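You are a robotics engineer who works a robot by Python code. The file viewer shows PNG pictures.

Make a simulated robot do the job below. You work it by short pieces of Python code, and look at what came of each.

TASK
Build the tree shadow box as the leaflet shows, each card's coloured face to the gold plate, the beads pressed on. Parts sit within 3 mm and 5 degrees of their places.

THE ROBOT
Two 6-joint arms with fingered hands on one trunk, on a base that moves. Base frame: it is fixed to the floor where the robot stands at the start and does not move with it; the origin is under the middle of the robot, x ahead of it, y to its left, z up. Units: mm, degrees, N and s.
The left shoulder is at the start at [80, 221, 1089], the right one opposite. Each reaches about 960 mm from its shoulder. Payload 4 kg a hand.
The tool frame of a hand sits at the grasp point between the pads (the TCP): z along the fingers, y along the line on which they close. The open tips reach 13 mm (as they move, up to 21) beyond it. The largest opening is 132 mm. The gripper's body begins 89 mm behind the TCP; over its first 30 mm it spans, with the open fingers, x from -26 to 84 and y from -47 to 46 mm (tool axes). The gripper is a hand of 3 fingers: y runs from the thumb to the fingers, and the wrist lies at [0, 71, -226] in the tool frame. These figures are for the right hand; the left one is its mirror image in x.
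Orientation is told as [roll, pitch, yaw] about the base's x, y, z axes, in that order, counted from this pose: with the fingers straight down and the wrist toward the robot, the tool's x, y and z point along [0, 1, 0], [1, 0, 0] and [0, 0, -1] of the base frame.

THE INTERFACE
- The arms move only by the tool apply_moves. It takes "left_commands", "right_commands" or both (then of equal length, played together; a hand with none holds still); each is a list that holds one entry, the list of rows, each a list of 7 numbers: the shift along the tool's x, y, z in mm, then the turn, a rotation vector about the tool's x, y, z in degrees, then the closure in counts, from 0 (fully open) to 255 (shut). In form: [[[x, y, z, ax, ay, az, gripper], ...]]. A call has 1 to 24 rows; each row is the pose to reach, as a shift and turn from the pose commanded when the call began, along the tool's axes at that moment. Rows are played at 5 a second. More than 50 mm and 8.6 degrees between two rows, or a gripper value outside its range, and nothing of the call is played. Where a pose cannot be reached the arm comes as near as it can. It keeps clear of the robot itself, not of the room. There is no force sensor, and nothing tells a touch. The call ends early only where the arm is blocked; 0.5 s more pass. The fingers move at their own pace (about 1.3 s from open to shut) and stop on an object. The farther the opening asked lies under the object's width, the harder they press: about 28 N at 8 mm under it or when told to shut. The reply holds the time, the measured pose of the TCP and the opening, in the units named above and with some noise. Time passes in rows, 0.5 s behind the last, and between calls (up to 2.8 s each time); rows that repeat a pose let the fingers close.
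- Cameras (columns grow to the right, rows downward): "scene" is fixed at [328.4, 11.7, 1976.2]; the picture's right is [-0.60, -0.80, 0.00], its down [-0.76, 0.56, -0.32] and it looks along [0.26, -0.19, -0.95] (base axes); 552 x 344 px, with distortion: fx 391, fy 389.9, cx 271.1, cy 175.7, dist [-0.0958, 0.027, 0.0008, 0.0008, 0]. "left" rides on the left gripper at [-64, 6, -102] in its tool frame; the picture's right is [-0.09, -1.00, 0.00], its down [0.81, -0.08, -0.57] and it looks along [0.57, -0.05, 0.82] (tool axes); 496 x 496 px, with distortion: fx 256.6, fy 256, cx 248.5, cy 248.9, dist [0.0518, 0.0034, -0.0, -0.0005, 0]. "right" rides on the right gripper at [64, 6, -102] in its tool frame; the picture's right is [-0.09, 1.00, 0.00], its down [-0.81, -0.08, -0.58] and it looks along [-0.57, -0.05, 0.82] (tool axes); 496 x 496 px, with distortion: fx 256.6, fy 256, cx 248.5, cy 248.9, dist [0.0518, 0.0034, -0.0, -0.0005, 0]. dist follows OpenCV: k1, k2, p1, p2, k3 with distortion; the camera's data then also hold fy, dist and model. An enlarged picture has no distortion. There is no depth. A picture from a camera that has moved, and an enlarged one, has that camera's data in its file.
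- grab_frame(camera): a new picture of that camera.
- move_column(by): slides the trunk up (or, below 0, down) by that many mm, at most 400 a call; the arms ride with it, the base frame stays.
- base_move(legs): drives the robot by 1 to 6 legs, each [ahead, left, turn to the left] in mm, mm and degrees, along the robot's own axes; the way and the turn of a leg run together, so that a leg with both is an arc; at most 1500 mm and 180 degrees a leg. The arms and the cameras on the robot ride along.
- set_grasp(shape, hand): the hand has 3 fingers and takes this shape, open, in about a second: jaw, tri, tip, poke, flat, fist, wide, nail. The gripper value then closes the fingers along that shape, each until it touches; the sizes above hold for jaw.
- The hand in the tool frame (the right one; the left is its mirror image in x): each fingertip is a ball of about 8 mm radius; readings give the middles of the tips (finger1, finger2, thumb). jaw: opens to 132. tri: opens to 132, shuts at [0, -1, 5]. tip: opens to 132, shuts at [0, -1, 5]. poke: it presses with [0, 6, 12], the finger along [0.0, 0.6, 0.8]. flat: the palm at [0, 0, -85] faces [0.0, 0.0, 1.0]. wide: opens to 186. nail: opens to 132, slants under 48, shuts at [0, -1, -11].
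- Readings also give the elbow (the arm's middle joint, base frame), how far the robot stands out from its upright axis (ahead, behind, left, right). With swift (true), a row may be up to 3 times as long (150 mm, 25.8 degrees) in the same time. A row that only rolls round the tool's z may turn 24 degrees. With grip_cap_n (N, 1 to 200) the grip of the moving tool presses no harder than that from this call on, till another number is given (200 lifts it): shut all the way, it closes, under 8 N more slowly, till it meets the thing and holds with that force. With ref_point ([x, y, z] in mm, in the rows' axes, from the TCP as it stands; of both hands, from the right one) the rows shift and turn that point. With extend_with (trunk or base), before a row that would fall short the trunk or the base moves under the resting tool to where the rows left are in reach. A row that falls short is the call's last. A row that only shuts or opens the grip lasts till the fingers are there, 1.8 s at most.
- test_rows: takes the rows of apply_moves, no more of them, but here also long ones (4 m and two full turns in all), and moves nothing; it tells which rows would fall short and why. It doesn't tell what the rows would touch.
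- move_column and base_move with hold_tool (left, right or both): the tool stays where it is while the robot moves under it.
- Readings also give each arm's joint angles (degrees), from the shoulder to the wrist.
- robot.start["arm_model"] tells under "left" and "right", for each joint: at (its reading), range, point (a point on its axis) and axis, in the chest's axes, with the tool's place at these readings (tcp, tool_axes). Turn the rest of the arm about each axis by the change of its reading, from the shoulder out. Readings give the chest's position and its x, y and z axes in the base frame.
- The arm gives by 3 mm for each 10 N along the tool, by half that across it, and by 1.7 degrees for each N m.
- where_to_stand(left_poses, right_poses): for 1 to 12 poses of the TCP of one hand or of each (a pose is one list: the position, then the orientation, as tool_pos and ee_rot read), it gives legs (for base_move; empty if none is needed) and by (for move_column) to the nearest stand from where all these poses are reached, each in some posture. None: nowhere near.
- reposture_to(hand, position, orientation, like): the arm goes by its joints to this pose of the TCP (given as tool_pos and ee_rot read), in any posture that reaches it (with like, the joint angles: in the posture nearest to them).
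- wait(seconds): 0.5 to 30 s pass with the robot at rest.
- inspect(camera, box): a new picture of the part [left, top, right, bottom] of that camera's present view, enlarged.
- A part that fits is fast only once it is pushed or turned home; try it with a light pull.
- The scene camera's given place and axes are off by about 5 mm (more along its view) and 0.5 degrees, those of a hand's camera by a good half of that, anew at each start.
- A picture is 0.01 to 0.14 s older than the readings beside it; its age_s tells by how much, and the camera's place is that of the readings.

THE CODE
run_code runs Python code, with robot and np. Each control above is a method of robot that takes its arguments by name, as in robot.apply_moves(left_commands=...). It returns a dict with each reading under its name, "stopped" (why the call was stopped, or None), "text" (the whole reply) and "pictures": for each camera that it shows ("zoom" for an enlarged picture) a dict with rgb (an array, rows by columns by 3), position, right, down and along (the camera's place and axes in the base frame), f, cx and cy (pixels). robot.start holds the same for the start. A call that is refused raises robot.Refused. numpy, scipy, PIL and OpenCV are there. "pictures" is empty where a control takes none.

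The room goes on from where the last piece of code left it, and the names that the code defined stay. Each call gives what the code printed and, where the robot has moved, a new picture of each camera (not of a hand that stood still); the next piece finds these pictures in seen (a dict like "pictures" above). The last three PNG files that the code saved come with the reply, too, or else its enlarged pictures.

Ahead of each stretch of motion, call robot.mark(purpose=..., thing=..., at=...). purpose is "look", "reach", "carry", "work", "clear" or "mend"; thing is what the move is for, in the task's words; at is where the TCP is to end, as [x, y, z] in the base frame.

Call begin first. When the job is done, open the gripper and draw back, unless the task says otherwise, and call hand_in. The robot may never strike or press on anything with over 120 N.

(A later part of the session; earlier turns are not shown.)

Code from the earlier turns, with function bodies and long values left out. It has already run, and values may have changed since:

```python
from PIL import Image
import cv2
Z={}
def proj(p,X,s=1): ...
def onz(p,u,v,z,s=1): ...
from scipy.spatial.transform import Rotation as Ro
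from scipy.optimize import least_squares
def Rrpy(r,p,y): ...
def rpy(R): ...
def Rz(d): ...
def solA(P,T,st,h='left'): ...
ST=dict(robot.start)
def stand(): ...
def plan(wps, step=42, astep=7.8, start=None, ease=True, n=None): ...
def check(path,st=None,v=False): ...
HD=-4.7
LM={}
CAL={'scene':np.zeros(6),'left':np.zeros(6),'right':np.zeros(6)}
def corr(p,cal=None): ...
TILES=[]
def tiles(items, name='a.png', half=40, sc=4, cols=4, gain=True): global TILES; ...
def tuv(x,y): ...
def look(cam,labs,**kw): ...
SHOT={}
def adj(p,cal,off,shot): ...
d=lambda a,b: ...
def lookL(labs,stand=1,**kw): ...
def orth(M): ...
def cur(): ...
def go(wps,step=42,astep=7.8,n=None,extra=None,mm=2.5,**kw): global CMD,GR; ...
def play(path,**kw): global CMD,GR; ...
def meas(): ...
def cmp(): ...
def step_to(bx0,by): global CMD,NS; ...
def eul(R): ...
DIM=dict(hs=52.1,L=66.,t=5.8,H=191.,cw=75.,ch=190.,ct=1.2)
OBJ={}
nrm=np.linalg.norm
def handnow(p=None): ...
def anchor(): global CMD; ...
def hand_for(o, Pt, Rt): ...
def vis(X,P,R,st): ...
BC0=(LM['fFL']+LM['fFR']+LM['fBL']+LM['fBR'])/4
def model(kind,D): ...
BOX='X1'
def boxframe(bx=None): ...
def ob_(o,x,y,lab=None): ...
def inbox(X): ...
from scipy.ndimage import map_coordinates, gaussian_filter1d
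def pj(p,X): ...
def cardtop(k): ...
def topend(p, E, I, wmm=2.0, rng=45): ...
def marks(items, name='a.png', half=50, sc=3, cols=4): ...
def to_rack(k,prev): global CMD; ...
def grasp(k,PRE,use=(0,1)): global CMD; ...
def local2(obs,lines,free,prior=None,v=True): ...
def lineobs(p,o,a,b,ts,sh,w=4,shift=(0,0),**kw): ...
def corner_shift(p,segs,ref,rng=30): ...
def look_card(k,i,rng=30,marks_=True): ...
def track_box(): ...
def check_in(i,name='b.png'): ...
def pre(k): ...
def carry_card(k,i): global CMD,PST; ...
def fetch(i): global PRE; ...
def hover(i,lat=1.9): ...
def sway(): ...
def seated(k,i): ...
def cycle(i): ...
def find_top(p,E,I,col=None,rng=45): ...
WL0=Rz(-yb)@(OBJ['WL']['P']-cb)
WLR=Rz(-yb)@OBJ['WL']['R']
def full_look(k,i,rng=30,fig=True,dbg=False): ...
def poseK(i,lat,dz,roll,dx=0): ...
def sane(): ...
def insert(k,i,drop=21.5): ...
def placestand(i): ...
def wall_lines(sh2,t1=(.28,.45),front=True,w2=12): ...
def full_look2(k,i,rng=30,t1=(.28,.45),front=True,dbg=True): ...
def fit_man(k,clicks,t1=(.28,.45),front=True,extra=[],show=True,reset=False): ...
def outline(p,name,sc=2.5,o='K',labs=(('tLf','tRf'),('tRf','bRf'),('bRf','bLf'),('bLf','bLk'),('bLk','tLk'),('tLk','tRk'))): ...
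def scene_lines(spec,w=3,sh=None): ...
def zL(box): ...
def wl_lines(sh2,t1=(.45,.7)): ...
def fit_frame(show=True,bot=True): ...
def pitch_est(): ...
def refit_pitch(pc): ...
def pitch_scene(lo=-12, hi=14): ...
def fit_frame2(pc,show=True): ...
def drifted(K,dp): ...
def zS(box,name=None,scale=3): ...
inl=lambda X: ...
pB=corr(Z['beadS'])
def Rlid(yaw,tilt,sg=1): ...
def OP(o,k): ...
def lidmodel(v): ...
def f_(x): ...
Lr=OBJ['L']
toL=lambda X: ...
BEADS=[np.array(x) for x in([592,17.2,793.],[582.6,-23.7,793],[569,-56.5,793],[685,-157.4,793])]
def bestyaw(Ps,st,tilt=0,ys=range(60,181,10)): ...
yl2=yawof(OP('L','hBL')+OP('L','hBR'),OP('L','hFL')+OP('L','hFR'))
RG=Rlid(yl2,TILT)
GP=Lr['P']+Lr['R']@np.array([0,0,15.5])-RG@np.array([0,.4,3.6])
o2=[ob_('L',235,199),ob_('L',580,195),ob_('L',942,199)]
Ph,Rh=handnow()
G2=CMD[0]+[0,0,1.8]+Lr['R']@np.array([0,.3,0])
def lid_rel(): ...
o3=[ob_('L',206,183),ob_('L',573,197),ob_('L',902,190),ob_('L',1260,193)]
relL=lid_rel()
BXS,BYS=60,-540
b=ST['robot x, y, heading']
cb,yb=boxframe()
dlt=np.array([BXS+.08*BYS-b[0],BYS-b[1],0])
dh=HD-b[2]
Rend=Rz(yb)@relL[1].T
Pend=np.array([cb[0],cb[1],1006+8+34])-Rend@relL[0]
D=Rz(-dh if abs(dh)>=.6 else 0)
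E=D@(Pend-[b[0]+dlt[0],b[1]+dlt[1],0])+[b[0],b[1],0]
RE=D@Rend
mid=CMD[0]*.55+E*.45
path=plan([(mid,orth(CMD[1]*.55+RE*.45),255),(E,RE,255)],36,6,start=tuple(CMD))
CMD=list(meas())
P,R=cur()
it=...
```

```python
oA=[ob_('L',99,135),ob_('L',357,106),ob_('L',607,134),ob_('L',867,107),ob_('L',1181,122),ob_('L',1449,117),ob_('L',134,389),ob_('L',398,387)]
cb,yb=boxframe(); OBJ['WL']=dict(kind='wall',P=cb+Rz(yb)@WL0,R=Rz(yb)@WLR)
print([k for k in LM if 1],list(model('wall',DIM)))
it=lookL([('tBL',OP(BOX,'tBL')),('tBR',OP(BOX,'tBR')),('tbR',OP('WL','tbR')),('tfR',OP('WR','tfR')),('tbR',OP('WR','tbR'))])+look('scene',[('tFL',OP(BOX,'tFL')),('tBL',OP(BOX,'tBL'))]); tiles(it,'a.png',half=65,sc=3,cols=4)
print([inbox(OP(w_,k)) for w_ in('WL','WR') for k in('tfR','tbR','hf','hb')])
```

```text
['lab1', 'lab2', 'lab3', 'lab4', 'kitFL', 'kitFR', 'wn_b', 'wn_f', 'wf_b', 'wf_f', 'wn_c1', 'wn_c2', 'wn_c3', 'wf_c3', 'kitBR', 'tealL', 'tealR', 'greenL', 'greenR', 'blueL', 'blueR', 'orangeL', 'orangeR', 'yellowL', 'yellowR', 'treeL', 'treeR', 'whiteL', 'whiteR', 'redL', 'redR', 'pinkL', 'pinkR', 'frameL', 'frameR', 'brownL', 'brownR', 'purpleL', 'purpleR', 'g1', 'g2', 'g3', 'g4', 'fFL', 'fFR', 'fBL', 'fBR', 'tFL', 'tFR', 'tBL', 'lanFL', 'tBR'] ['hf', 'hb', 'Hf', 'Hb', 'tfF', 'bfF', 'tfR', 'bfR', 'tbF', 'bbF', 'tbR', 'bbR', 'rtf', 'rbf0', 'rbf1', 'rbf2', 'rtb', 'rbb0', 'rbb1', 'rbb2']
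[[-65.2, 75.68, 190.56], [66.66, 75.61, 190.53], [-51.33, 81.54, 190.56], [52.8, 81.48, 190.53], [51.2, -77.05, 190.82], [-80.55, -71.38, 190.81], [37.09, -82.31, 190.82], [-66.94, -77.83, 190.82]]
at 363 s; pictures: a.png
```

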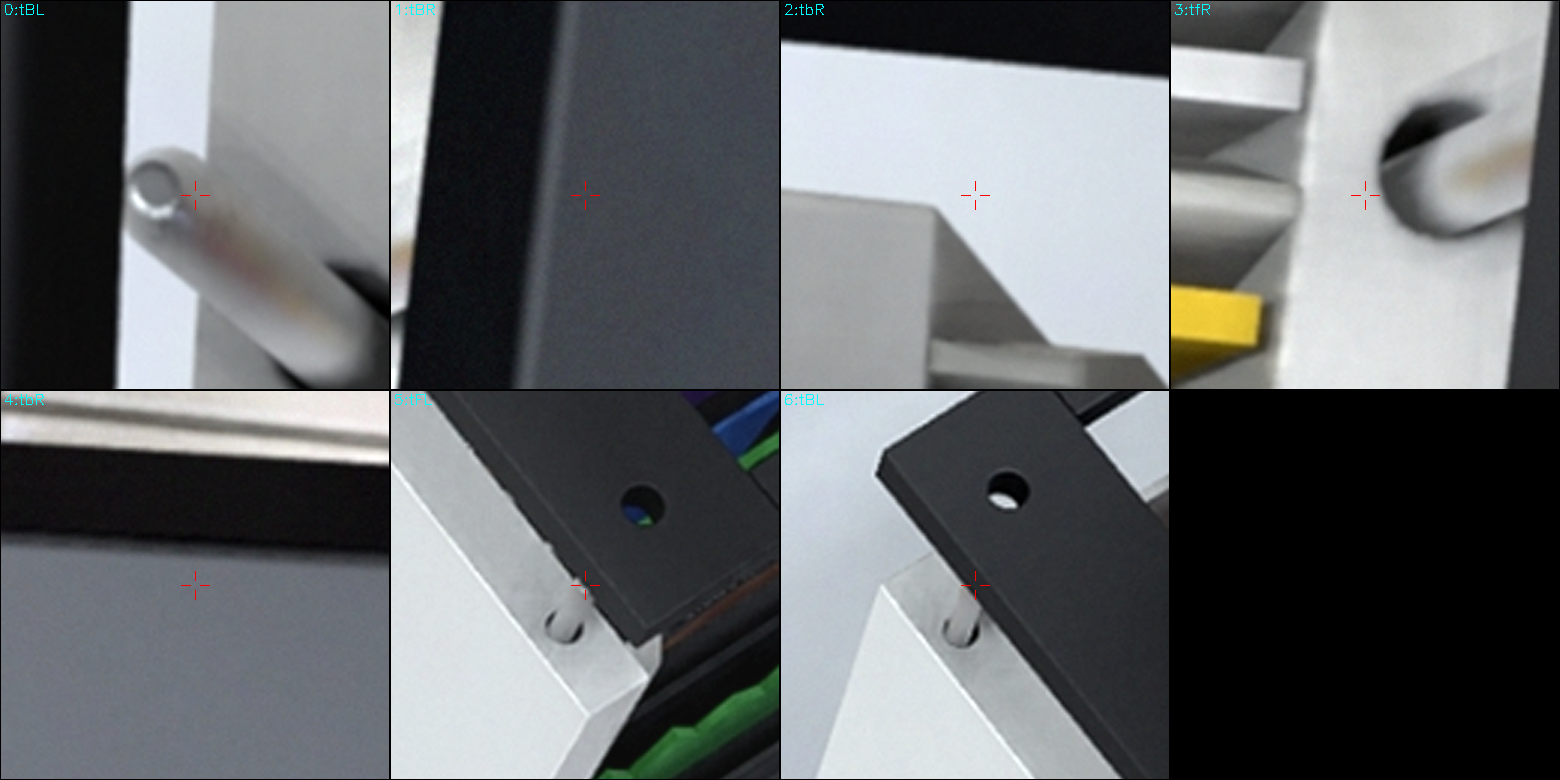

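```python
oB=[ob_(BOX,154,185),ob_('WL',934,207),ob_('L',643,505,'hFL'),ob_('L',1008,490,'hBL')]
l1,p1,u1=tuv(1414,201); _,_,u2=tuv(1531,150); lnR=[((BOX,'tBR','fBR',(.03,.07)),p1,(u1,(u2-u1)/nrm(u2-u1),1,0))]
def lidrep():
    print('lid holes (top face)',{k:inbox(OP('L','h'+k)) for k in('FL','FR','BL','BR')}); c_,y_=boxframe(); print('  lid rot',eul(Rz(-y_)@OBJ['L']['R']),'centre',inbox(OBJ['L']['P']))
    r_=lid_rel(); print('  in hand',r_[0].round(2).tolist(),eul(Rlid(0,30)@r_[1]))
local2(oA[:6]+oB,lnR,['L','WL'],prior={'WL':[.4,.4,.1,.02,.02,.1]}); lidrep(); print({k:inbox(OP(BOX,'t'+k)) for k in('FL','FR','BL','BR')}); print('before',relL[0].round(2).tolist(),eul(Rlid(0,30)@relL[1]))
```

```text
cost 6.0 n 10 1 [] {138: [-0.1, -1.1, -0.5, -0.0, -0.0, -0.1]}
lid holes (top face) {'FL': [-54.77, 84.52, 246.37], 'FR': [-52.11, -80.05, 244.97], 'BL': [49.32, 86.2, 247.15], 'BR': [51.97, -78.37, 245.75]}
  lid rot [0.49, -0.43, 0.92] centre [-1.4, 3.07, 246.06]
  in hand [8.11, -0.52, 16.46] [-0.37, -0.2, -0.07]
{'FL': [-51.84, 82.31, 207.75], 'FR': [-52.21, -82.31, 207.73], 'BL': [52.09, 82.22, 207.72], 'BR': [51.96, -82.22, 207.72]}
before [8.23, -0.56, 15.98] [-1.23, -0.08, -0.8]
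at 363 s; pictures: none, as the robot has not moved
```

```python
def lid_to(ztop):
    c_,y_=boxframe(); return hand_for(OBJ['L'],c_+[0,0,ztop],Rz(y_))
anchor(); relL=lid_rel(); Ph,Rh=lid_to(219.7); CMD[0]=CMD[0]-sway()
go([(Ph+[0,0,9],Rh,255),(Ph,Rh,255)],step=13,astep=3); cmp()
P,R=cur(); OBJ['L']=dict(kind='lid',P=P+R@relL[0],R=R@relL[1]); track_box()
def lid_tiles():
    it=lookL([(k,OP('L',k)) for k in('hBL','hBR','cBL','cBR','bFL','bFR')])+look('scene',[(k,OP('L',k)) for k in('hBL','hFL')])
    cb,yb=boxframe(); it+=lookL([('wL',cb+Rz(yb)@np.array([55,72,190])),('wR',cb+Rz(yb)@np.array([55,-72,190]))]); tiles(it,'a.png',half=62,sc=2.5,cols=5) if 0 else tiles(it,'a.png',half=75,sc=2,cols=5)
lid_tiles()
```

```text
t 364.5 stop None P [553.5, -514.7, 1039.3] R [-29.7, -0.3, 86.5] op 9.3 q [-13.8, 4.9, 0.0, 128.0, 31.4, -93.7, 107.2] base [16.6, -546.1, -4.4] chest [21.0, -542.9, 1400.7]
cmd [ 553.6 -513.  1036.4] [-29.8, -0.37, 86.6] cam [ 553.4 -513.2 1036.3] [-29.72, -0.29, 86.64] read [553.5, -514.7, 1039.3] [-29.7, -0.3, 86.5]
box moved [0.0, 0.01, 0.0] total [11.3, -1.4, 0.0] -3.47
at 364 s; pictures: scene, left, a.png
```

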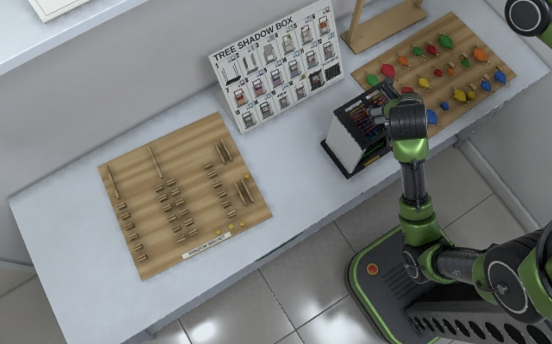

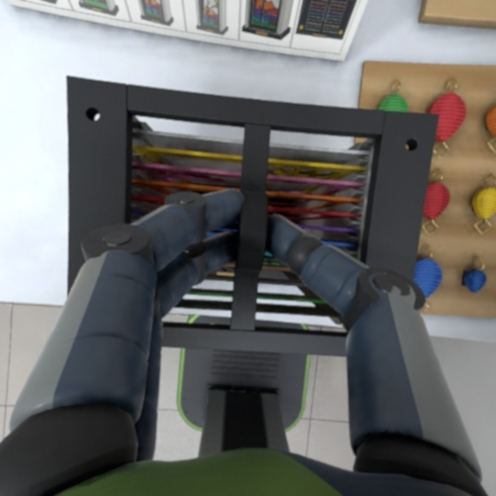

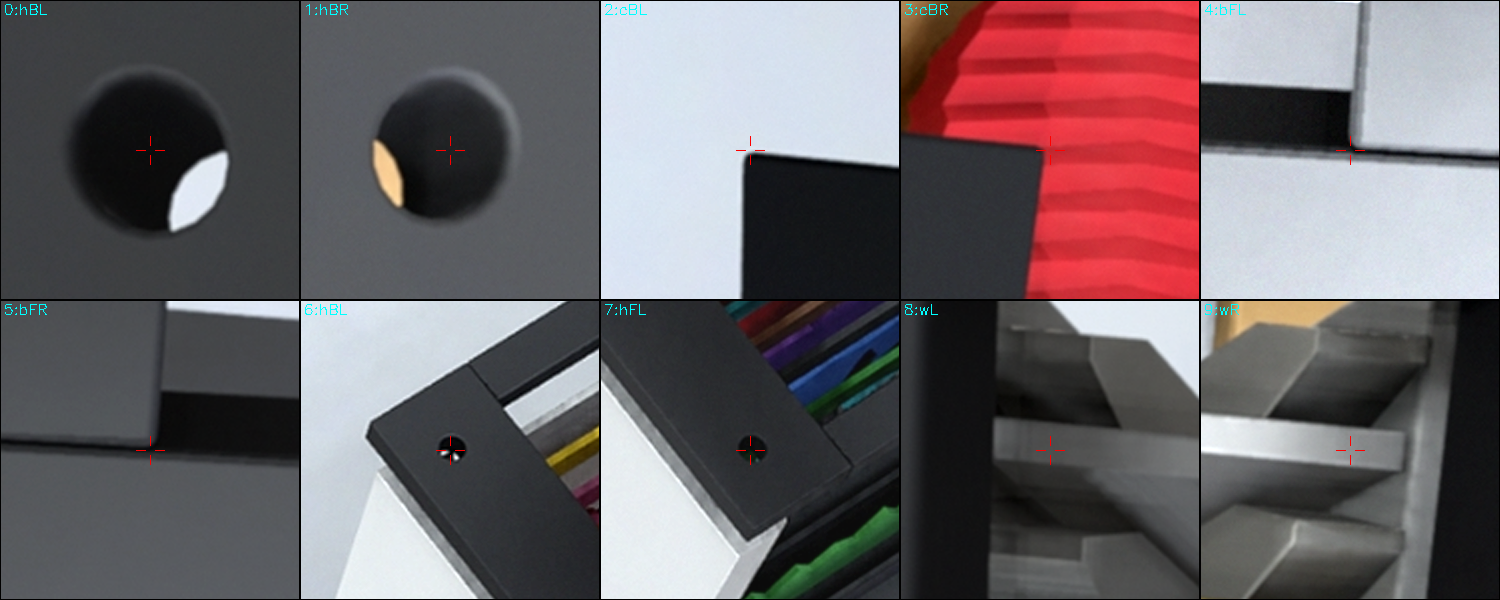

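```python
oA=[ob_('L',147,151),ob_('L',446,146),ob_('L',744,152),ob_('L',1044,147),ob_('L',1350,151),ob_('L',158,449),ob_('L',452,449),ob_('L',752,448)]
pw_=TILES[8][1]; pr_=TILES[9][1]; uL=tuv(1091,339)[2]; uR=tuv(1316,329)[2]; uW=tuv(1404,451)[2]
local2(oA,[],['L']); lidrep()
print('left rib end',inbox(onz(adj(pw_,CAL,{},SHOT),*uL,BC0[2]+190.6)),'model',inbox(OP('WL','rtb')),'right rib end',inbox(onz(adj(pr_,CAL,{},SHOT),*uR,BC0[2]+190.6)),'white card right end',inbox(onz(adj(pr_,CAL,{},SHOT),*uW,BC0[2]+190)))
it=look('scene',[(k,OP('L',k)) for k in('hBL','hFL')]); marks([(l,p,X,pj(p,OP(BOX,'t'+l[1:]))) for l,p,X in it],'b.png',half=20,sc=10,cols=2)
```

```text
cost 2.9 n 8 0 [] {139: [0.1, -0.4, 0.0, -0.0, -0.0, -0.0]}
lid holes (top face) {'FL': [-52.37, 81.45, 219.88], 'FR': [-51.96, -83.15, 219.72], 'BL': [51.73, 81.71, 219.59], 'BR': [52.14, -82.89, 219.43]}
  lid rot [0.06, 0.16, 0.14] centre [-0.11, -0.72, 219.65]
  in hand [8.04, -0.58, 16.45] [-0.22, -0.12, 0.05]
left rib end [60.58, 69.49, 190.6] model [60.03, 69.59, 190.52] right rib end [60.97, -69.56, 190.6] white card right end [55.28, -75.43, 190.0]
at 364 s; pictures: b.png
```

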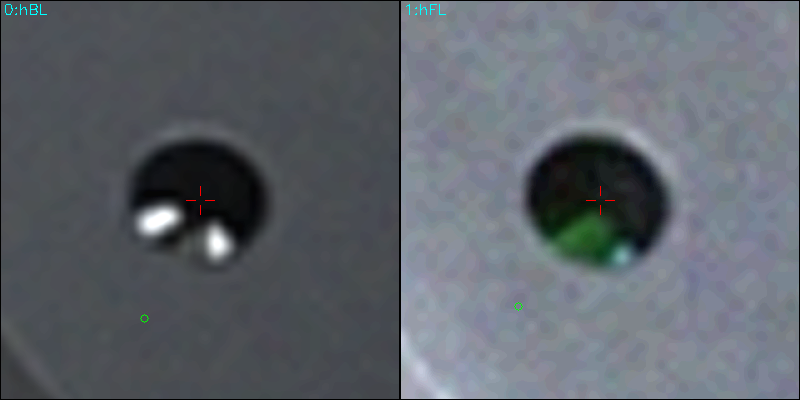

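```python
anchor(); relL=lid_rel(); robot.mark(purpose='work',thing='lid',at=[float(x) for x in lid_to(198.6)[0]])
path=[(*lid_to(z_),255) for z_ in (218.3,215.5,212,207.5,202.5,199.5,198.3)]; print(check(path)); play(path); cmp()
P,R=cur(); OBJ['L']=dict(kind='lid',P=P+R@relL[0],R=R@relL[1]); track_box(); lidrep(); lid_tiles()
```

```text
19.6
t 366.1 stop None P [552.7, -513.9, 1016.6] R [-29.7, -0.3, 86.6] op 9.3 q [-13.7, 2.8, 0.0, 126.3, 31.4, -90.5, 105.2] base [16.6, -546.1, -4.4] chest [20.9, -543.0, 1400.7]
cmd [ 553.5 -512.9 1014.9] [-29.88, -0.22, 86.47] cam [ 553.4 -512.6 1014.6] [-29.7, -0.23, 86.67] read [552.7, -513.9, 1016.6] [-29.7, -0.3, 86.6]
box moved [-0.01, 0.01, 0.0] total [11.3, -1.4, 0.0] -3.47
lid holes (top face) {'FL': [-52.51, 82.38, 198.13], 'FR': [-51.94, -82.22, 198.1], 'BL': [51.59, 82.73, 197.8], 'BR': [52.15, -81.87, 197.77]}
  lid rot [0.01, 0.18, 0.2] centre [-0.18, 0.25, 197.95]
  in hand [8.04, -0.58, 16.45] [-0.22, -0.12, 0.05]
at 366 s; pictures: scene, left, a.png
```

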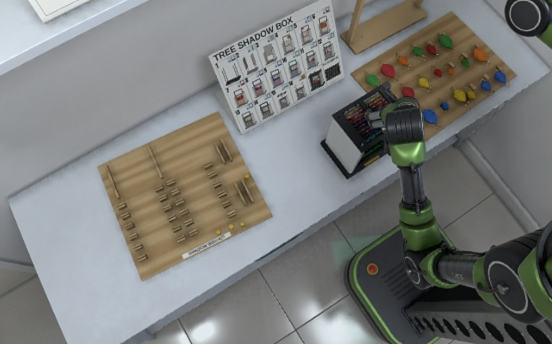

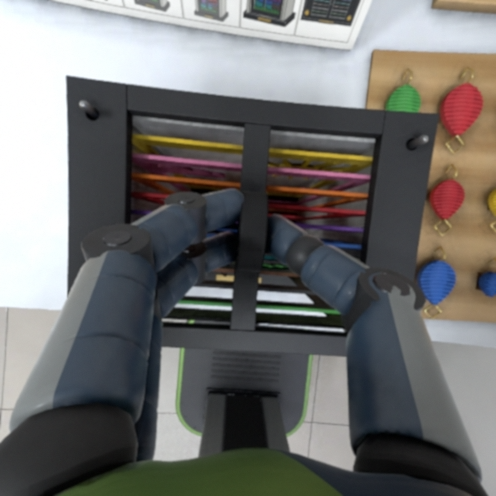

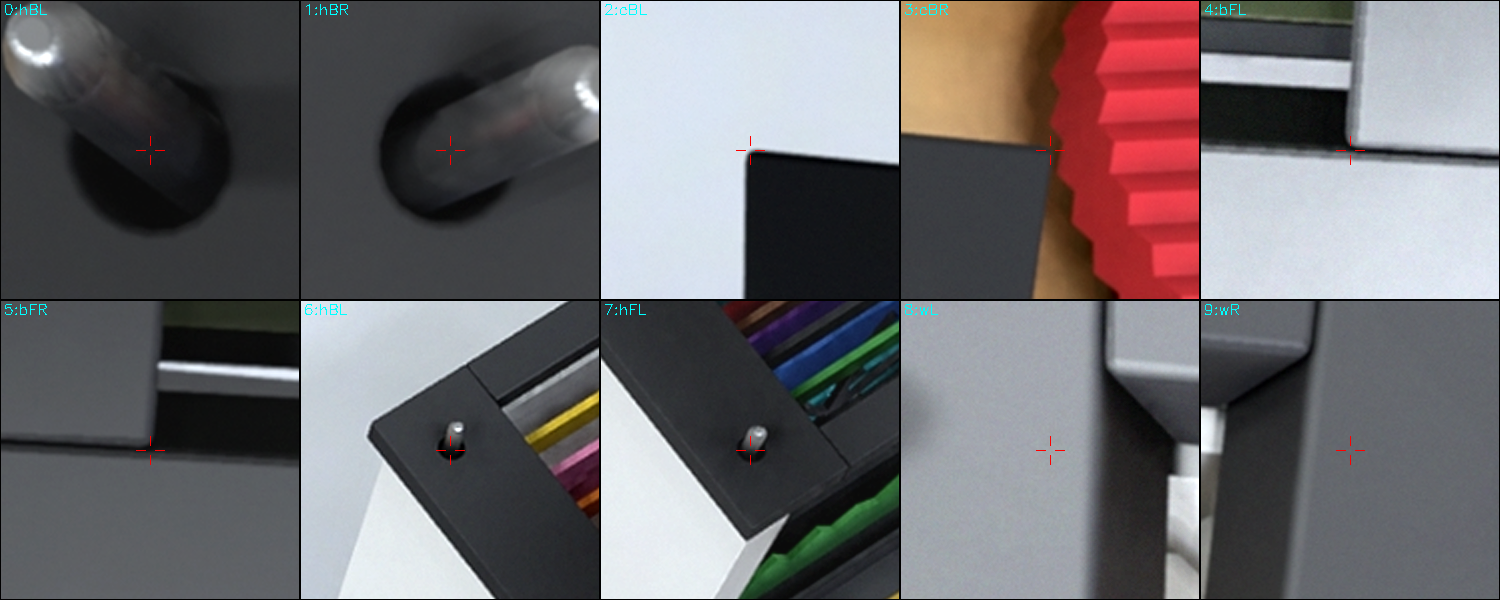

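```python
print('rod tip seen',inbox(onz(adj(TILES[0][1],CAL,{},SHOT),*tuv(33,33)[2],BC0[2]+207.7)))
def bead_pts(c,r,h,rho,R=np.eye(3),nb=48):
    a=np.linspace(0,2*np.pi,nb,endpoint=False); prof=[(r-.3,0),(r,.4)]+[(r-rho+rho*np.cos(t),h-rho+rho*np.sin(t)) for t in np.linspace(0,np.pi/2,7)]
    return c+np.concatenate([np.stack([q*np.cos(a),q*np.sin(a),np.full(nb,z)],1) for q,z in prof])@R.T
def yellowness(p):
    im=p['rgb'].astype(float)+8; return (im[...,0]+im[...,1])/2/(im[...,2])
def bead_contour(p,uv,rad,thr=None,n=60):
    Y=gaussian_filter(yellowness(p),.8); out=[]
    for a in np.linspace(0,2*np.pi,n,endpoint=False):
        rr=np.arange(rad*.55,rad*1.6,.25); Q=np.array(uv)+rr[:,None]*[np.cos(a),np.sin(a)]; pr=map_coordinates(np.log(Y),Q.T[::-1],order=1,mode='nearest'); g=gaussian_filter1d(pr,2,order=1); k=np.argmin(g); out.append(Q[k])
    return np.array(out)
from scipy.ndimage import gaussian_filter
from scipy.spatial import ConvexHull
def sil_res(q,C,pts):
    uv=proj(q,pts); eq=ConvexHull(uv).equations; return (C@eq[:,:2].T+eq[:,2]).max(1)
CS=[bead_contour(Z['beadS'],np.array(uv)/2.5,13.5) for uv in ((528,735),(679,669),(812,636),(866,75))]
CH=[bead_contour(Z['bd1'],np.array(uv)/1.1,49) for uv in ((279,142),(278,381))]
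C2=bead_contour(Z['bd2'],np.array((1362-1092,262))/1.1,33,n=60); C2=C2[C2[:,1]>235]
def fb(x):
    r,h,rho,z0=x[:4]; out=[]; sh={('left',Z['bd1']['shot']):x[12:18]}
    for j in range(4): 
        P_=bead_pts(np.r_[x[4+2*j:6+2*j],z0],r,h,rho); out.append(sil_res(corr(Z['beadS']),CS[j],P_)/.5)
        if j<2: out.append(sil_res(adj(Z['bd1'],CAL,{},sh),CH[j],P_)/.8)
        if j==3: out.append(sil_res(adj(Z['bd2'],CAL,{},sh),C2,P_)/.8)
    return np.r_[np.concatenate(out),x[12:18]/[1,1,1,.1,.1,.1]]
s2=least_squares(fb,np.r_[8.3,16,3,785,np.concatenate([b[:2] for b in BEADS]),np.zeros(6)],loss='soft_l1'); print(s2.cost,s2.x.round(2).tolist())
ims=[]
for p,C,j in ((Z['bd1'],CH[0],0),(Z['bd1'],CH[1],1),(Z['bd2'],C2,3),(Z['beadS'],CS[3],3)):
    q=adj(p,CAL,{},{('left',Z['bd1']['shot']):s2.x[12:18]}); uv=proj(q,bead_pts(np.r_[s2.x[4+2*j:6+2*j],s2.x[3]],*s2.x[:3])); c_=uv.mean(0); sc=3 if p['cam']=='left' else 9; o_=c_-190/sc
    im=cv2.warpAffine(p['rgb'],np.array([[1/sc,0,o_[0]],[0,1/sc,o_[1]]]),(380,380),flags=cv2.INTER_CUBIC|cv2.WARP_INVERSE_MAP)
    for u_ in uv[ConvexHull(uv).vertices]: cv2.circle(im,tuple(int(v) for v in (u_-o_)*sc),1,(255,0,0),-1)
    for u_ in C: cv2.circle(im,tuple(int(v) for v in (u_-o_)*sc),1,(0,255,0),-1)
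    ims.append(im)
Image.fromarray(np.hstack(ims)).save('a.png')
```

```text
rod tip seen [52.06, 81.91, 207.7]
72.84320410432665 [7.85, 17.12, 4.53, 783.66, 592.01, 17.14, 582.6, -24.05, 569.11, -56.23, 685.4, -157.06, 0.98, 0.54, 0.36, -0.03, -0.04, 0.07]
at 366 s; pictures: a.png
```

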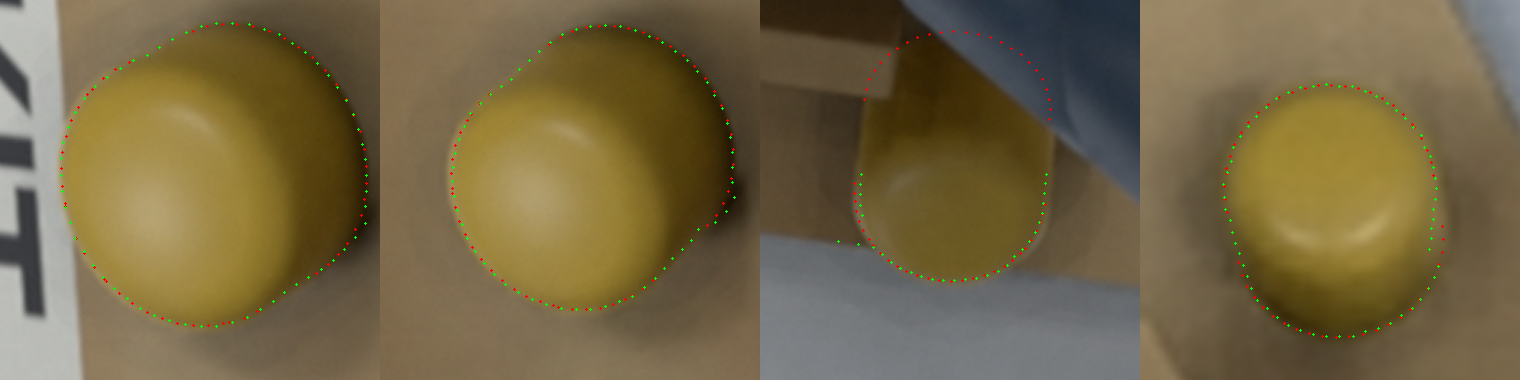

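```python
BR_,BH,BRHO,ZB=7.9,17.1,4.3,783.7
BEADS=[np.r_[s2.x[4+2*j:6+2*j],ZB] for j in range(4)]
# obstacle boxes from the scene picture: top corners at height h
def topbox(uvs,h): return np.array([onz(pB,*uv,ZB+h,2.5) for uv in uvs])
for h in (14,18,22): 
    T_=topbox([(633,516),(724,476),(733,502),(644,545)],h); Bm=onz(pB,659,574,ZB,2.5); T2=topbox([(930,377)],h); print(h,T_[3].round(1),Bm.round(1),T2.round(1),onz(pB,936,393,ZB,2.5).round(1))
OBST=[topbox([(633,516),(724,476),(733,502),(644,545)],18),topbox([(798,114),(813,108),(946,365),(930,377)],18),topbox([(717,152),(732,146),(862,405),(846,414)],18),topbox([(178,741),(271,699),(280,725),(188,769)],18)]
def finger_pts(op):
    out=[]
    for x_,sg,r_ in ((12,1,8.5),(-12,1,8.5),(0,-1,10)):
        for t in np.linspace(0,1,6): out.append((np.array([x_,sg*(op/2+8.5+t*26),5-t*19]),r_+1.5*t))
    return out
def clear_bead(j,yaw,op,left):
    R_=Rrpy(0,0,yaw); P_=BEADS[j]+[0,0,15]-R_@np.array([0,2.9,0]); m=99
    for q,r_ in finger_pts(op):
        X=P_+R_@q
        for Bx in OBST:
            dd=-cv2.pointPolygonTest(Bx[:,:2].astype(np.float32),(float(X[0]),float(X[1])),True); m=min(m,np.hypot(max(dd,0),max(X[2]-Bx[0,2],0))-r_)
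        for i in left:
            if i!=j: m=min(m,np.hypot(max(nrm((X-BEADS[i])[:2])-8,0),max(X[2]-ZB-17,0))-r_)
    return round(m)
st=stand(); ys=range(70,200,15); print(list(ys))
for j in range(4): print('bead',j,[(clear_bead(j,y,24,range(4)),round(min(solA(BEADS[j]+[0,0,h],Rrpy(0,0,y),st)[0] for h in(15,80)))) for y in ys])
rods={k:OP(BOX,'t'+k) for k in('FL','FR','BL','BR')}
for k in rods: print(k,[(round(min(solA(rods[k]+[0,0,h],Rrpy(0,0,y),st)[0] for h in(0,50))),vis(rods[k],rods[k]+[0,0,25],Rrpy(0,0,y),st)) for y in ys])
```

```text
14 [613.5 -35.  797.7] [608.2 -34.3 783.7] [[ 605.3 -121.   797.7]] [ 604.1 -121.3  783.7]
18 [612.5 -34.9 801.7] [608.2 -34.3 783.7] [[ 604.4 -120.6  801.7]] [ 604.1 -121.3  783.7]
22 [611.6 -34.7 805.7] [608.2 -34.3 783.7] [[ 603.4 -120.1  805.7]] [ 604.1 -121.3  783.7]
[70, 85, 100, 115, 130, 145, 160, 175, 190]
bead 0 [(-9, -50), (-9, -50), (-1, -50), (2, 11), (8, 22), (19, 29), (21, 37), (16, 41), (10, 24)]
bead 1 [(-10, -50), (-8, -1), (-5, 5), (-2, 12), (-7, 20), (-10, 28), (-11, 36), (-2, 37), (1, 20)]
bead 2 [(-5, -9), (-8, -4), (-8, 3), (-3, 10), (3, 19), (5, 27), (0, 35), (-7, 34), (-7, 17)]
bead 3 [(-8, -50), (-9, -50), (-9, 10), (-8, 23), (-8, 32), (-9, 38), (-9, 37), (-2, 20), (3, 1)]
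FL [(-17, -26), (-10, -23), (-3, -18), (3, -13), (8, -6), (8, 9), (-4, 20), (-1, 5), (10, -10)]
FR [(-4, -20), (3, -15), (8, -5), (13, 9), (4, 24), (-8, 36), (3, 22), (13, 5), (9, -5)]
BL [(-12, -25), (-5, -24), (2, -20), (9, -12), (14, 0), (11, 9), (-1, 23), (-2, 18), (10, 1)]
BR [(0, -20), (7, -16), (13, -7), (18, 4), (10, 19), (-3, 34), (0, 35), (12, 18), (17, 4)]
at 366 s; pictures: none, as the robot has not moved
```

```python
OBST=[topbox([(633,516),(724,476),(735,505),(646,547)],33),topbox([(798,114),(813,108),(946,365),(930,377)],20),topbox([(717,152),(732,146),(862,405),(846,414)],20),topbox([(178,741),(271,699),(280,725),(188,769)],33),topbox([(575,395),(665,355),(676,384),(586,426)],33)]
print([o.round(0).tolist() for o in OBST[:3]])
def finger_pts(op):
    out=[]
    for x_,sg,r_ in ((12,1,8.3),(-12,1,8.3),(0,-1,9.5)):
        for t in np.linspace(0,1,7): out.append((np.array([x_,sg*(op/2+8.5+t*24),5-t*17]),r_+1.5*t))
        out.append((np.array([x_,sg*(op/2+8.5+33),-25]),11))
    return out
ys=range(130,206,5); print('      ',list(ys))
for j,left in ((0,[0,1,2,3]),(2,[1,2,3]),(1,[1,3]),(3,[3])):
    print('bead',j,[(clear_bead(j,y,21,left),round(min(solA(BEADS[j]+[0,0,h],Rrpy(0,0,y),st)[0] for h in(15,80)))) for y in ys])
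ys=range(100,206,5); print('      ',list(ys))
for k in rods: print(k,[round(min(solA(rods[k]+[0,0,h],Rrpy(0,0,y),st)[0] for h in(0,40))) for y in ys])
print(robot.start['arm_model']['left'] if 0 else [(j_['at'],j_['range']) for j_ in robot.start['arm_model']['left']['joints']] if 'joints' in robot.start['arm_model']['left'] else robot.start['arm_model']['left'].keys())
for k in rods: print(k,[np.round(solA(rods[k]+[0,0,40],Rrpy(0,0,y),st)[1]) for y in (120,140,160,180)])
```

```text
[[[617.0, -36.0, 817.0], [611.0, -61.0, 817.0], [603.0, -59.0, 817.0], [608.0, -34.0, 817.0]], [[684.0, -135.0, 804.0], [683.0, -139.0, 804.0], [604.0, -126.0, 804.0], [604.0, -120.0, 804.0]], [[688.0, -111.0, 804.0], [687.0, -115.0, 804.0], [608.0, -102.0, 804.0], [609.0, -97.0, 804.0]]]
       [130, 135, 140, 145, 150, 155, 160, 165, 170, 175, 180, 185, 190, 195, 200, 205]
bead 0 [(6, 22), (10, 24), (14, 27), (17, 29), (20, 32), (22, 35), (20, 37), (19, 40), (17, 42), (15, 41), (14, 36), (12, 30), (11, 24), (9, 18), (7, 12), (4, 6)]
bead 2 [(3, 19), (2, 21), (3, 24), (5, 27), (5, 30), (2, 33), (-1, 35), (-4, 38), (-8, 39), (-11, 34), (-11, 29), (-11, 23), (-11, 17), (-11, 12), (-11, 6), (-11, -1)]
bead 1 [(-11, 20), (-11, 23), (-10, 25), (-10, 28), (-10, 31), (-10, 34), (-10, 36), (-7, 39), (-4, 41), (-2, 37), (1, 32), (3, 26), (5, 20), (7, 14), (9, 8), (11, 2)]
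bead 3 [(-8, 32), (-9, 34), (-9, 36), (-9, 38), (-9, 40), (-9, 42), (-8, 37), (-6, 31), (-4, 26), (-1, 20), (0, 13), (2, 7), (3, 1), (5, -6), (7, -4), (8, 3)]
       [100, 105, 110, 115, 120, 125, 130, 135, 140, 145, 150, 155, 160, 165, 170, 175, 180, 185, 190, 195, 200, 205]
FL [-2, 0, 2, 4, 6, 8, 9, 11, 12, 8, 4, 1, -3, -7, -5, -1, 3, 7, 11, 11, 10, 8]
FR [10, 11, 13, 14, 12, 8, 4, 0, -4, -8, -4, 0, 4, 8, 12, 15, 13, 12, 10, 8, 6, 4]
BL [3, 6, 8, 10, 12, 14, 15, 17, 15, 11, 7, 3, -1, -6, -6, -2, 2, 6, 10, 14, 17, 15]
BR [15, 16, 18, 20, 19, 15, 10, 6, 2, -3, -7, -4, 0, 4, 9, 13, 17, 20, 19, 17, 15, 13]
dict_keys(['at', 'range', 'point', 'axis', 'slides', 'tcp', 'tool_axes'])
FL [array([  -2.,   10.,    0.,  128.,   33., -109.,  146.]), array([  -5.,    8.,    0.,  131.,   20., -103.,  160.]), array([  -9.,    7.,    0.,  133.,    5., -100.,  175.]), array([ -13.,    8.,    0.,  132.,  -11., -101., -169.])]
FR [array([-26.,  16.,   0., 121.,  19., -99., 160.]), array([-29.,  15.,   0., 122.,   4., -97., 176.]), array([ -33.,   15.,    0.,  122.,  -11.,  -98., -168.]), array([ -36.,   16.,    0.,  119.,  -25., -102., -153.])]
BL [array([  -1.,   23.,    0.,  108.,   33., -103.,  141.]), array([ -3.,  21.,   0., 112.,  20., -97., 157.]), array([ -6.,  20.,   0., 114.,   6., -94., 173.]), array([ -10.,   20.,    0.,  113.,   -9.,  -94., -170.])]
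BR [array([-20.,  27.,   0., 101.,  22., -94., 153.]), array([-23.,  26.,   0., 103.,   8., -90., 170.]), array([ -26.,   26.,    0.,  104.,   -7.,  -90., -172.]), array([ -29.,   27.,    0.,  102.,  -21.,  -93., -155.])]
at 366 s; pictures: none, as the robot has not moved
```

```python
BOP=213; GOFF=np.array([0,2.9,0]); BYAW={0:150,2:147,1:194,3:185}; RYAW={'FR':115,'BR':118,'BL':135,'FL':137}
def bead_grasp_pose(j): R_=Rrpy(0,0,BYAW[j]); return BEADS[j]+[0,0,15]-R_@GOFF,R_
def islerp(A,B,t): return Ro.from_rotvec(Ro.from_matrix(B@A.T).as_rotvec()*t).as_matrix()@A
anchor(); Ph,Rh=CMD; G,RGb=bead_grasp_pose(0)
w=[(Ph+[0,0,22],Rh,197),(Ph+[0,22,50],islerp(Rh,RGb,.03),200),(np.array([570,-330,1062]),islerp(Rh,RGb,.4),BOP),(np.array([G[0],G[1]-70,900]),islerp(Rh,RGb,.92),BOP),(G+[0,0,26],RGb,BOP)]
path=plan(w,44,8,start=tuple(CMD)); print(len(path),check(path)); print([np.round(p_[0]).tolist() for p_ in path])
assert check(path)>3
robot.mark(purpose='clear',thing='lid',at=[float(x) for x in Ph+[0,22,50]])
play([(Ph,Rh,197)])
GR=197; path=plan(w,44,8,start=tuple(CMD))
robot.mark(purpose='reach',thing='gold bead',at=[float(x) for x in G]); play(path); cmp(); track_box()
it=lookL([('bead',BEADS[0]+[0,0,9])]); tiles(it,'a.png',half=200,sc=2,cols=1,gain=False)
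```

```text
17 10.0
[[553.0, -513.0, 1035.0], [553.0, -488.0, 1065.0], [556.0, -448.0, 1064.0], [561.0, -406.0, 1064.0], [566.0, -365.0, 1063.0], [571.0, -324.0, 1062.0], [575.0, -283.0, 1054.0], [579.0, -244.0, 1039.0], [583.0, -208.0, 1020.0], [587.0, -173.0, 997.0], [590.0, -140.0, 971.0], [593.0, -108.0, 945.0], [594.0, -76.0, 918.0], [595.0, -44.0, 891.0], [595.0, -15.0, 861.0], [595.0, 6.0, 836.0], [595.0, 16.0, 825.0]]
t 367.3 stop None P [552.5, -514.0, 1016.6] R [-29.7, -0.3, 86.5] op 30.5 q [-13.7, 2.8, 0.0, 126.3, 31.4, -90.5, 105.1] base [16.6, -546.1, -4.4] chest [20.7, -543.0, 1400.7]
t 371.4 stop None P [598.5, 15.8, 826.1] R [-0.3, 0.1, 149.4] op 20.6 q [46.7, 30.7, 0.0, 58.5, 39.1, -77.9, 102.5] base [16.6, -546.1, -4.4] chest [20.7, -542.5, 1401.1]
cmd [594.5  15.7 824.7] [0.0, 0.0, 150.0] cam [599.   16.9 825.5] [-0.28, 0.16, 149.37] read [598.5, 15.8, 826.1] [-0.3, 0.1, 149.4]
box moved [0.0, 0.0, 0.0] total [11.3, -1.4, 0.0] -3.47
at 371 s; pictures: scene, left, a.png
```

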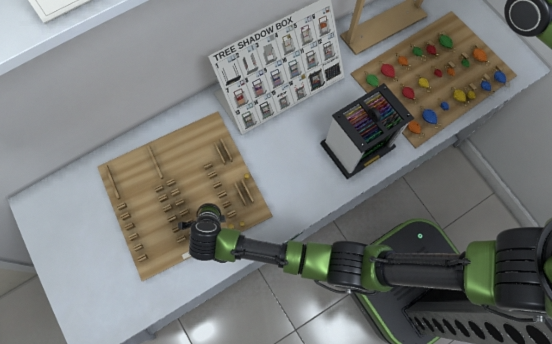

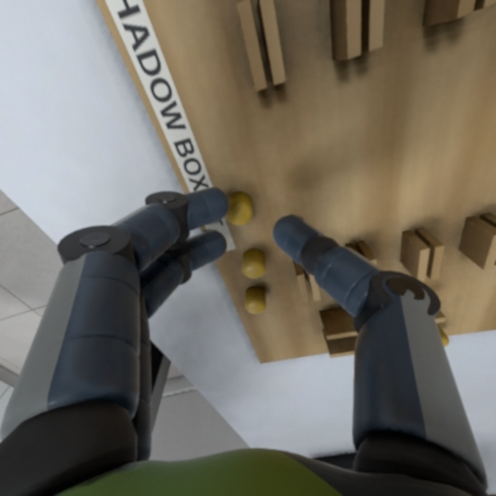

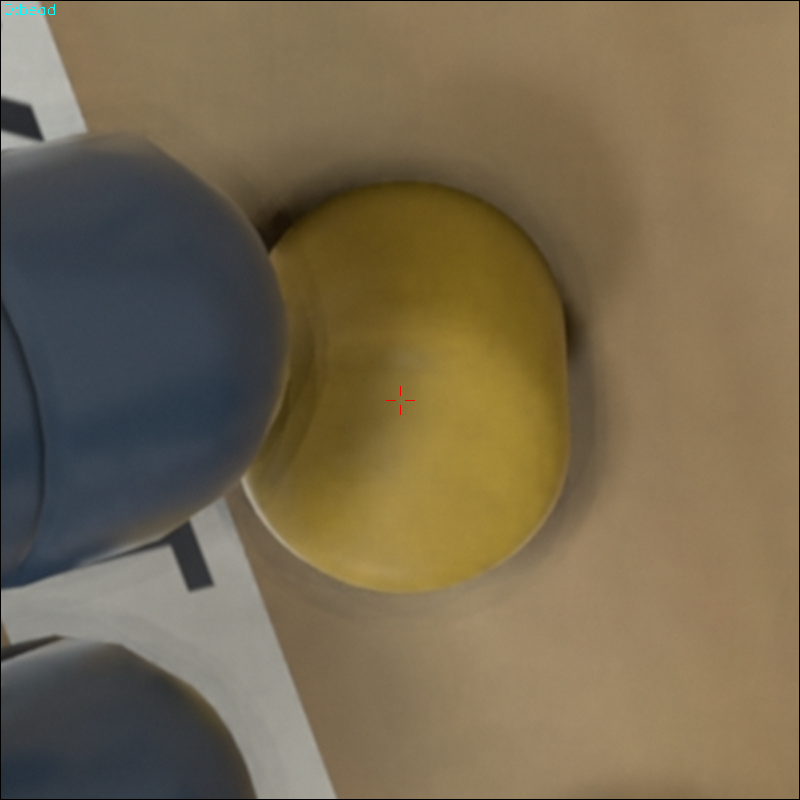

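```python
def bead_edge(p,q,pts,w=14,n=72):
    # outline points near the predicted hull; parts hidden by the (blue) fingers are left out
    uv=proj(q,pts); Hh=uv[ConvexHull(uv).vertices]; Hh=np.vstack([Hh,Hh[:1]]); s_=np.r_[0,np.cumsum(nrm(np.diff(Hh,axis=0),axis=1))]; tt=np.linspace(0,s_[-1],n,endpoint=False)
    C=np.stack([np.interp(tt,s_,Hh[:,k]) for k in(0,1)],1); T_=np.roll(C,-1,0)-np.roll(C,1,0); N=np.stack([T_[:,1],-T_[:,0]],1); N/=nrm(N,axis=1)[:,None]; N*=np.sign(((C-C.mean(0))*N).sum(1))[:,None]
    im=gaussian_filter(p['rgb'].astype(float),(1,1,0)); Y=np.log((im[...,0]+im[...,1])/2+8)-np.log(im[...,2]+8); Bl=np.log(im[...,2]+5)-np.log(im[...,0]+5); out=[]; ss=np.arange(-w,w+.01,.25)
    for c_,n_ in zip(C,N):
        Q=(c_+ss[:,None]*n_).T[::-1]; pr=map_coordinates(Y,Q,order=1,mode='nearest'); g=gaussian_filter1d(pr,4,order=1); k=np.argmin(g)
        if k<4 or k>len(ss)-5: continue
        X=c_+ss[k]*n_; ins=map_coordinates(Y,(X-7*n_)[::-1,None],order=1)[0]; o_=map_coordinates(Bl,(X+np.array([4,8,12])[:,None]*n_).T[::-1],order=1,mode='nearest').max(); yo=map_coordinates(Y,(X+7*n_)[::-1,None],order=1,mode='nearest')[0]
        if ins-yo>.2 and o_<BLUE: out.append(X)
    return np.array(out)
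BLUE=.16
def bead_fit(c0,R0_=np.eye(3),sig=(5,5,.02,.01,.01),name='a.png',dims=False):
    p=lookL([('b',c0+R0_[:,2]*9)])[0][1]; q=adj(p,CAL,{},SHOT); x=np.zeros(8)
    mk=lambda x:bead_pts(c0+x[:3],BR_+x[5],BH+x[6],BRHO+x[7],Ro.from_rotvec(np.radians([x[3],x[4],0])).as_matrix()@R0_)
    for w_ in (34,12,7):
        C=bead_edge(p,q,mk(x),w_)
        s_=least_squares(lambda x:np.r_[sil_res(q,C,mk(x))/1.,x[:5]/np.array(sig),x[5:]/(1 if dims else .001)],x,loss='soft_l1'); x=s_.x
    r_=sil_res(q,C,mk(x)); print('bead fit n',len(C),'rms',r_.std().round(2),x.round(2).tolist())
    im=cv2.resize(p['rgb'],None,fx=1.5,fy=1.5,interpolation=cv2.INTER_CUBIC); uv=proj(q,mk(x))
    for u_ in uv[ConvexHull(uv).vertices]: cv2.circle(im,tuple(int(v) for v in (u_+.5)*1.5),1,(255,0,0),-1)
    for u_ in C: cv2.circle(im,tuple(int(v) for v in (u_+.5)*1.5),2,(0,255,0),1)
    if name: Image.fromarray(im).save(name)
    return c0+x[:3],Ro.from_rotvec(np.radians([x[3],x[4],0])).as_matrix()@R0_,x
c_,R_,x_=bead_fit(BEADS[0],dims=True); print(c_)
c_,R_,x_=bead_fit(BEADS[0],sig=(5,5,1.5,.01,.01),name='b.png'); print(c_)
```

```text
bead fit n 67 rms 2.45 [0.38, -0.09, 0.0, -0.0, -0.0, -0.18, 0.73, 0.27]
[592.4  17.  783.7]
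bead fit n 64 rms 1.83 [0.09, -0.44, -0.66, -0.0, -0.0, -0.0, 0.0, 0.0]
[592.1  16.7 783. ]
at 371 s; pictures: a.png, b.png
```

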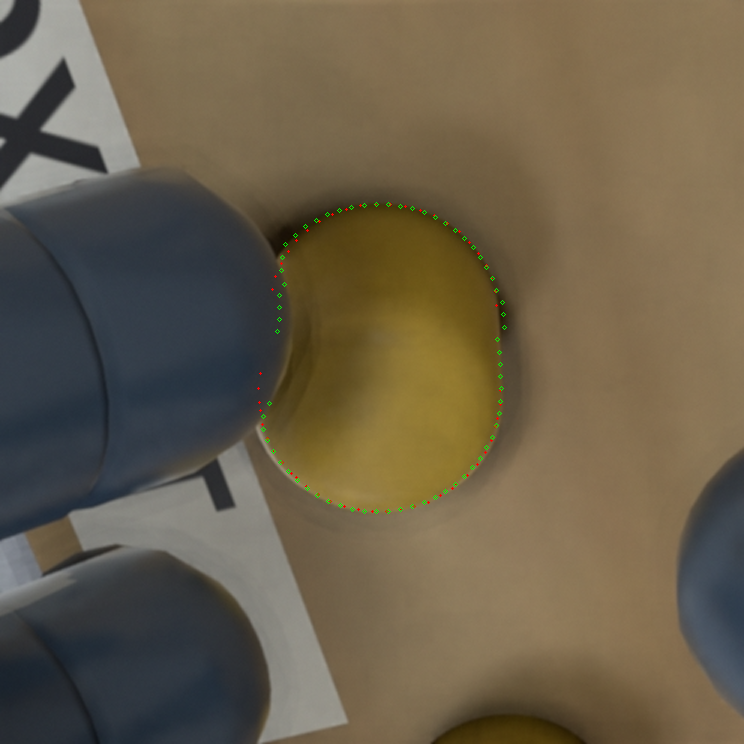

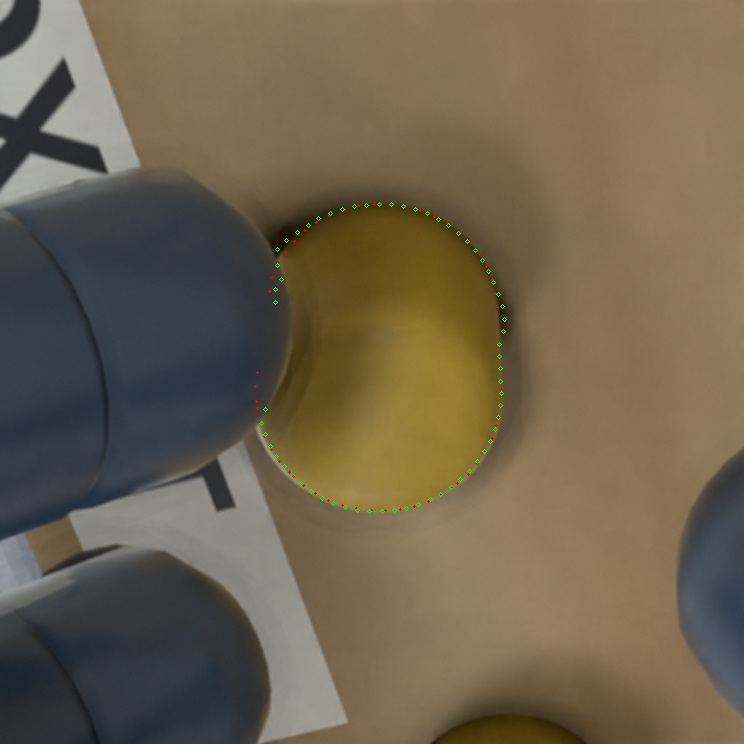

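```python
def bead_pick(j,c,cap=15):
    global CMD
    anchor(); R_=Rrpy(0,0,BYAW[j]); G=np.r_[c[:2],ZB+15]-R_@GOFF
    path=plan([(G+[0,0,13],R_,BOP),(G,R_,BOP)],13,5,start=tuple(CMD))+[(G,R_,255)]; assert check(path)>1.5
    play(path,grip_cap_n=cap); cmp(); print(ST['left_fingertips'])
bead_pick(0,np.array([592.3,16.9,ZB]))
P,R=cur(); c_,R_,x_=bead_fit(np.r_[(P+R@GOFF)[:2],ZB],sig=(5,5,1.5,2,2)); print(R.T@(c_-P),R.T@R_[:,2])
```

```text
t 374.6 stop None P [595.0, 14.1, 802.4] R [-0.2, 0.2, 150.3] op 6.9 q [46.7, 30.5, 0.0, 54.6, 39.6, -74.4, 100.7] base [16.6, -546.1, -4.4] chest [20.9, -542.2, 1401.1]
cmd [594.8  15.4 798.7] [0.0, 0.0, 150.0] cam [595.9  13.9 801.7] [-0.03, 0.21, 150.41] read [595.0, 14.1, 802.4] [-0.2, 0.2, 150.3]
[[-12.4, 13.0, 5.1], [12.5, 8.5, 4.0], [0.0, -8.8, 2.2]]
bead fit n 30 rms 1.81 [0.17, -0.02, 0.15, 0.78, -14.11, -0.0, 0.0, -0.0]
[-0.1  2.8 17.8] [ 0.1  0.2 -1. ]
at 375 s; pictures: scene, left, a.png
```

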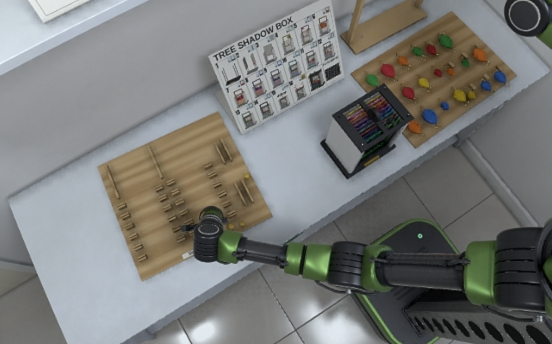

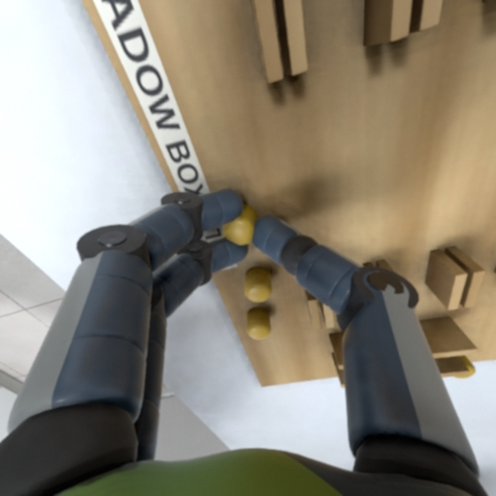

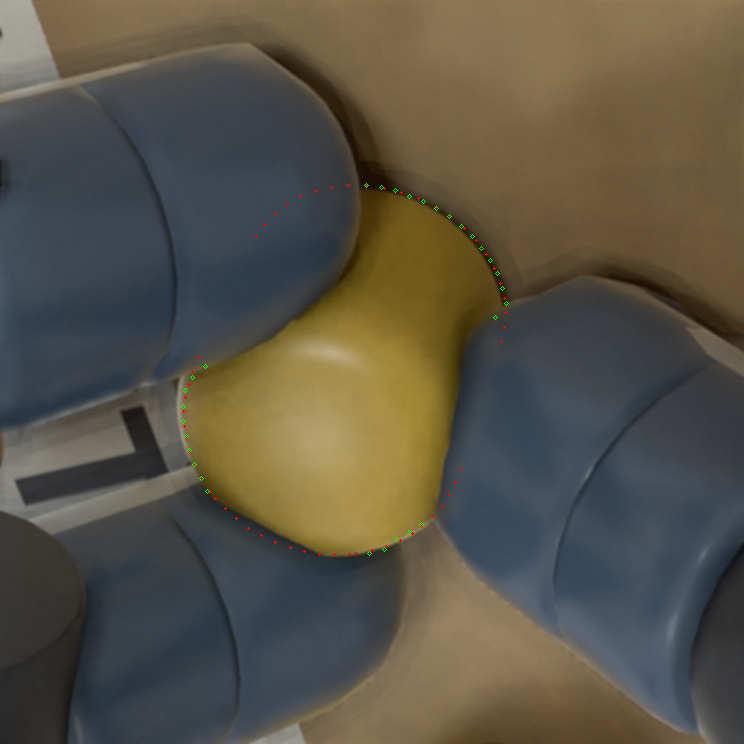

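```python
robot.mark(purpose='carry',thing='gold bead',at=[float(rods['FR'][0]),float(rods['FR'][1]),1012.])
go([(CMD[0]+[0,0,10],CMD[1],255),(CMD[0]+[0,-3,42],CMD[1],255)],step=16); cmp(); print(ST['left_fingertips'])
P,R=cur(); p=lookL([('b',P+R@np.array([0,3,9]))])[0][1]; Image.fromarray(cv2.resize(p['rgb'],None,fx=2,fy=2,interpolation=cv2.INTER_CUBIC)).save('a.png')
```

```text
t 375.8 stop None P [593.0, 10.4, 844.2] R [-0.2, 0.2, 150.3] op 6.7 q [46.6, 28.9, 0.0, 64.4, 38.4, -80.7, 106.0] base [16.6, -546.1, -4.4] chest [20.9, -542.3, 1401.1]
cmd [594.8  12.4 840.7] [0.0, 0.0, 150.0] cam [593.5  12.  843.5] [-0.0, 0.16, 150.28] read [593.0, 10.4, 844.2] [-0.2, 0.2, 150.3]
[[-12.5, 12.4, 5.1], [12.5, 8.5, 4.0], [-0.7, -9.5, 3.2]]
at 376 s; pictures: scene, left, a.png
```

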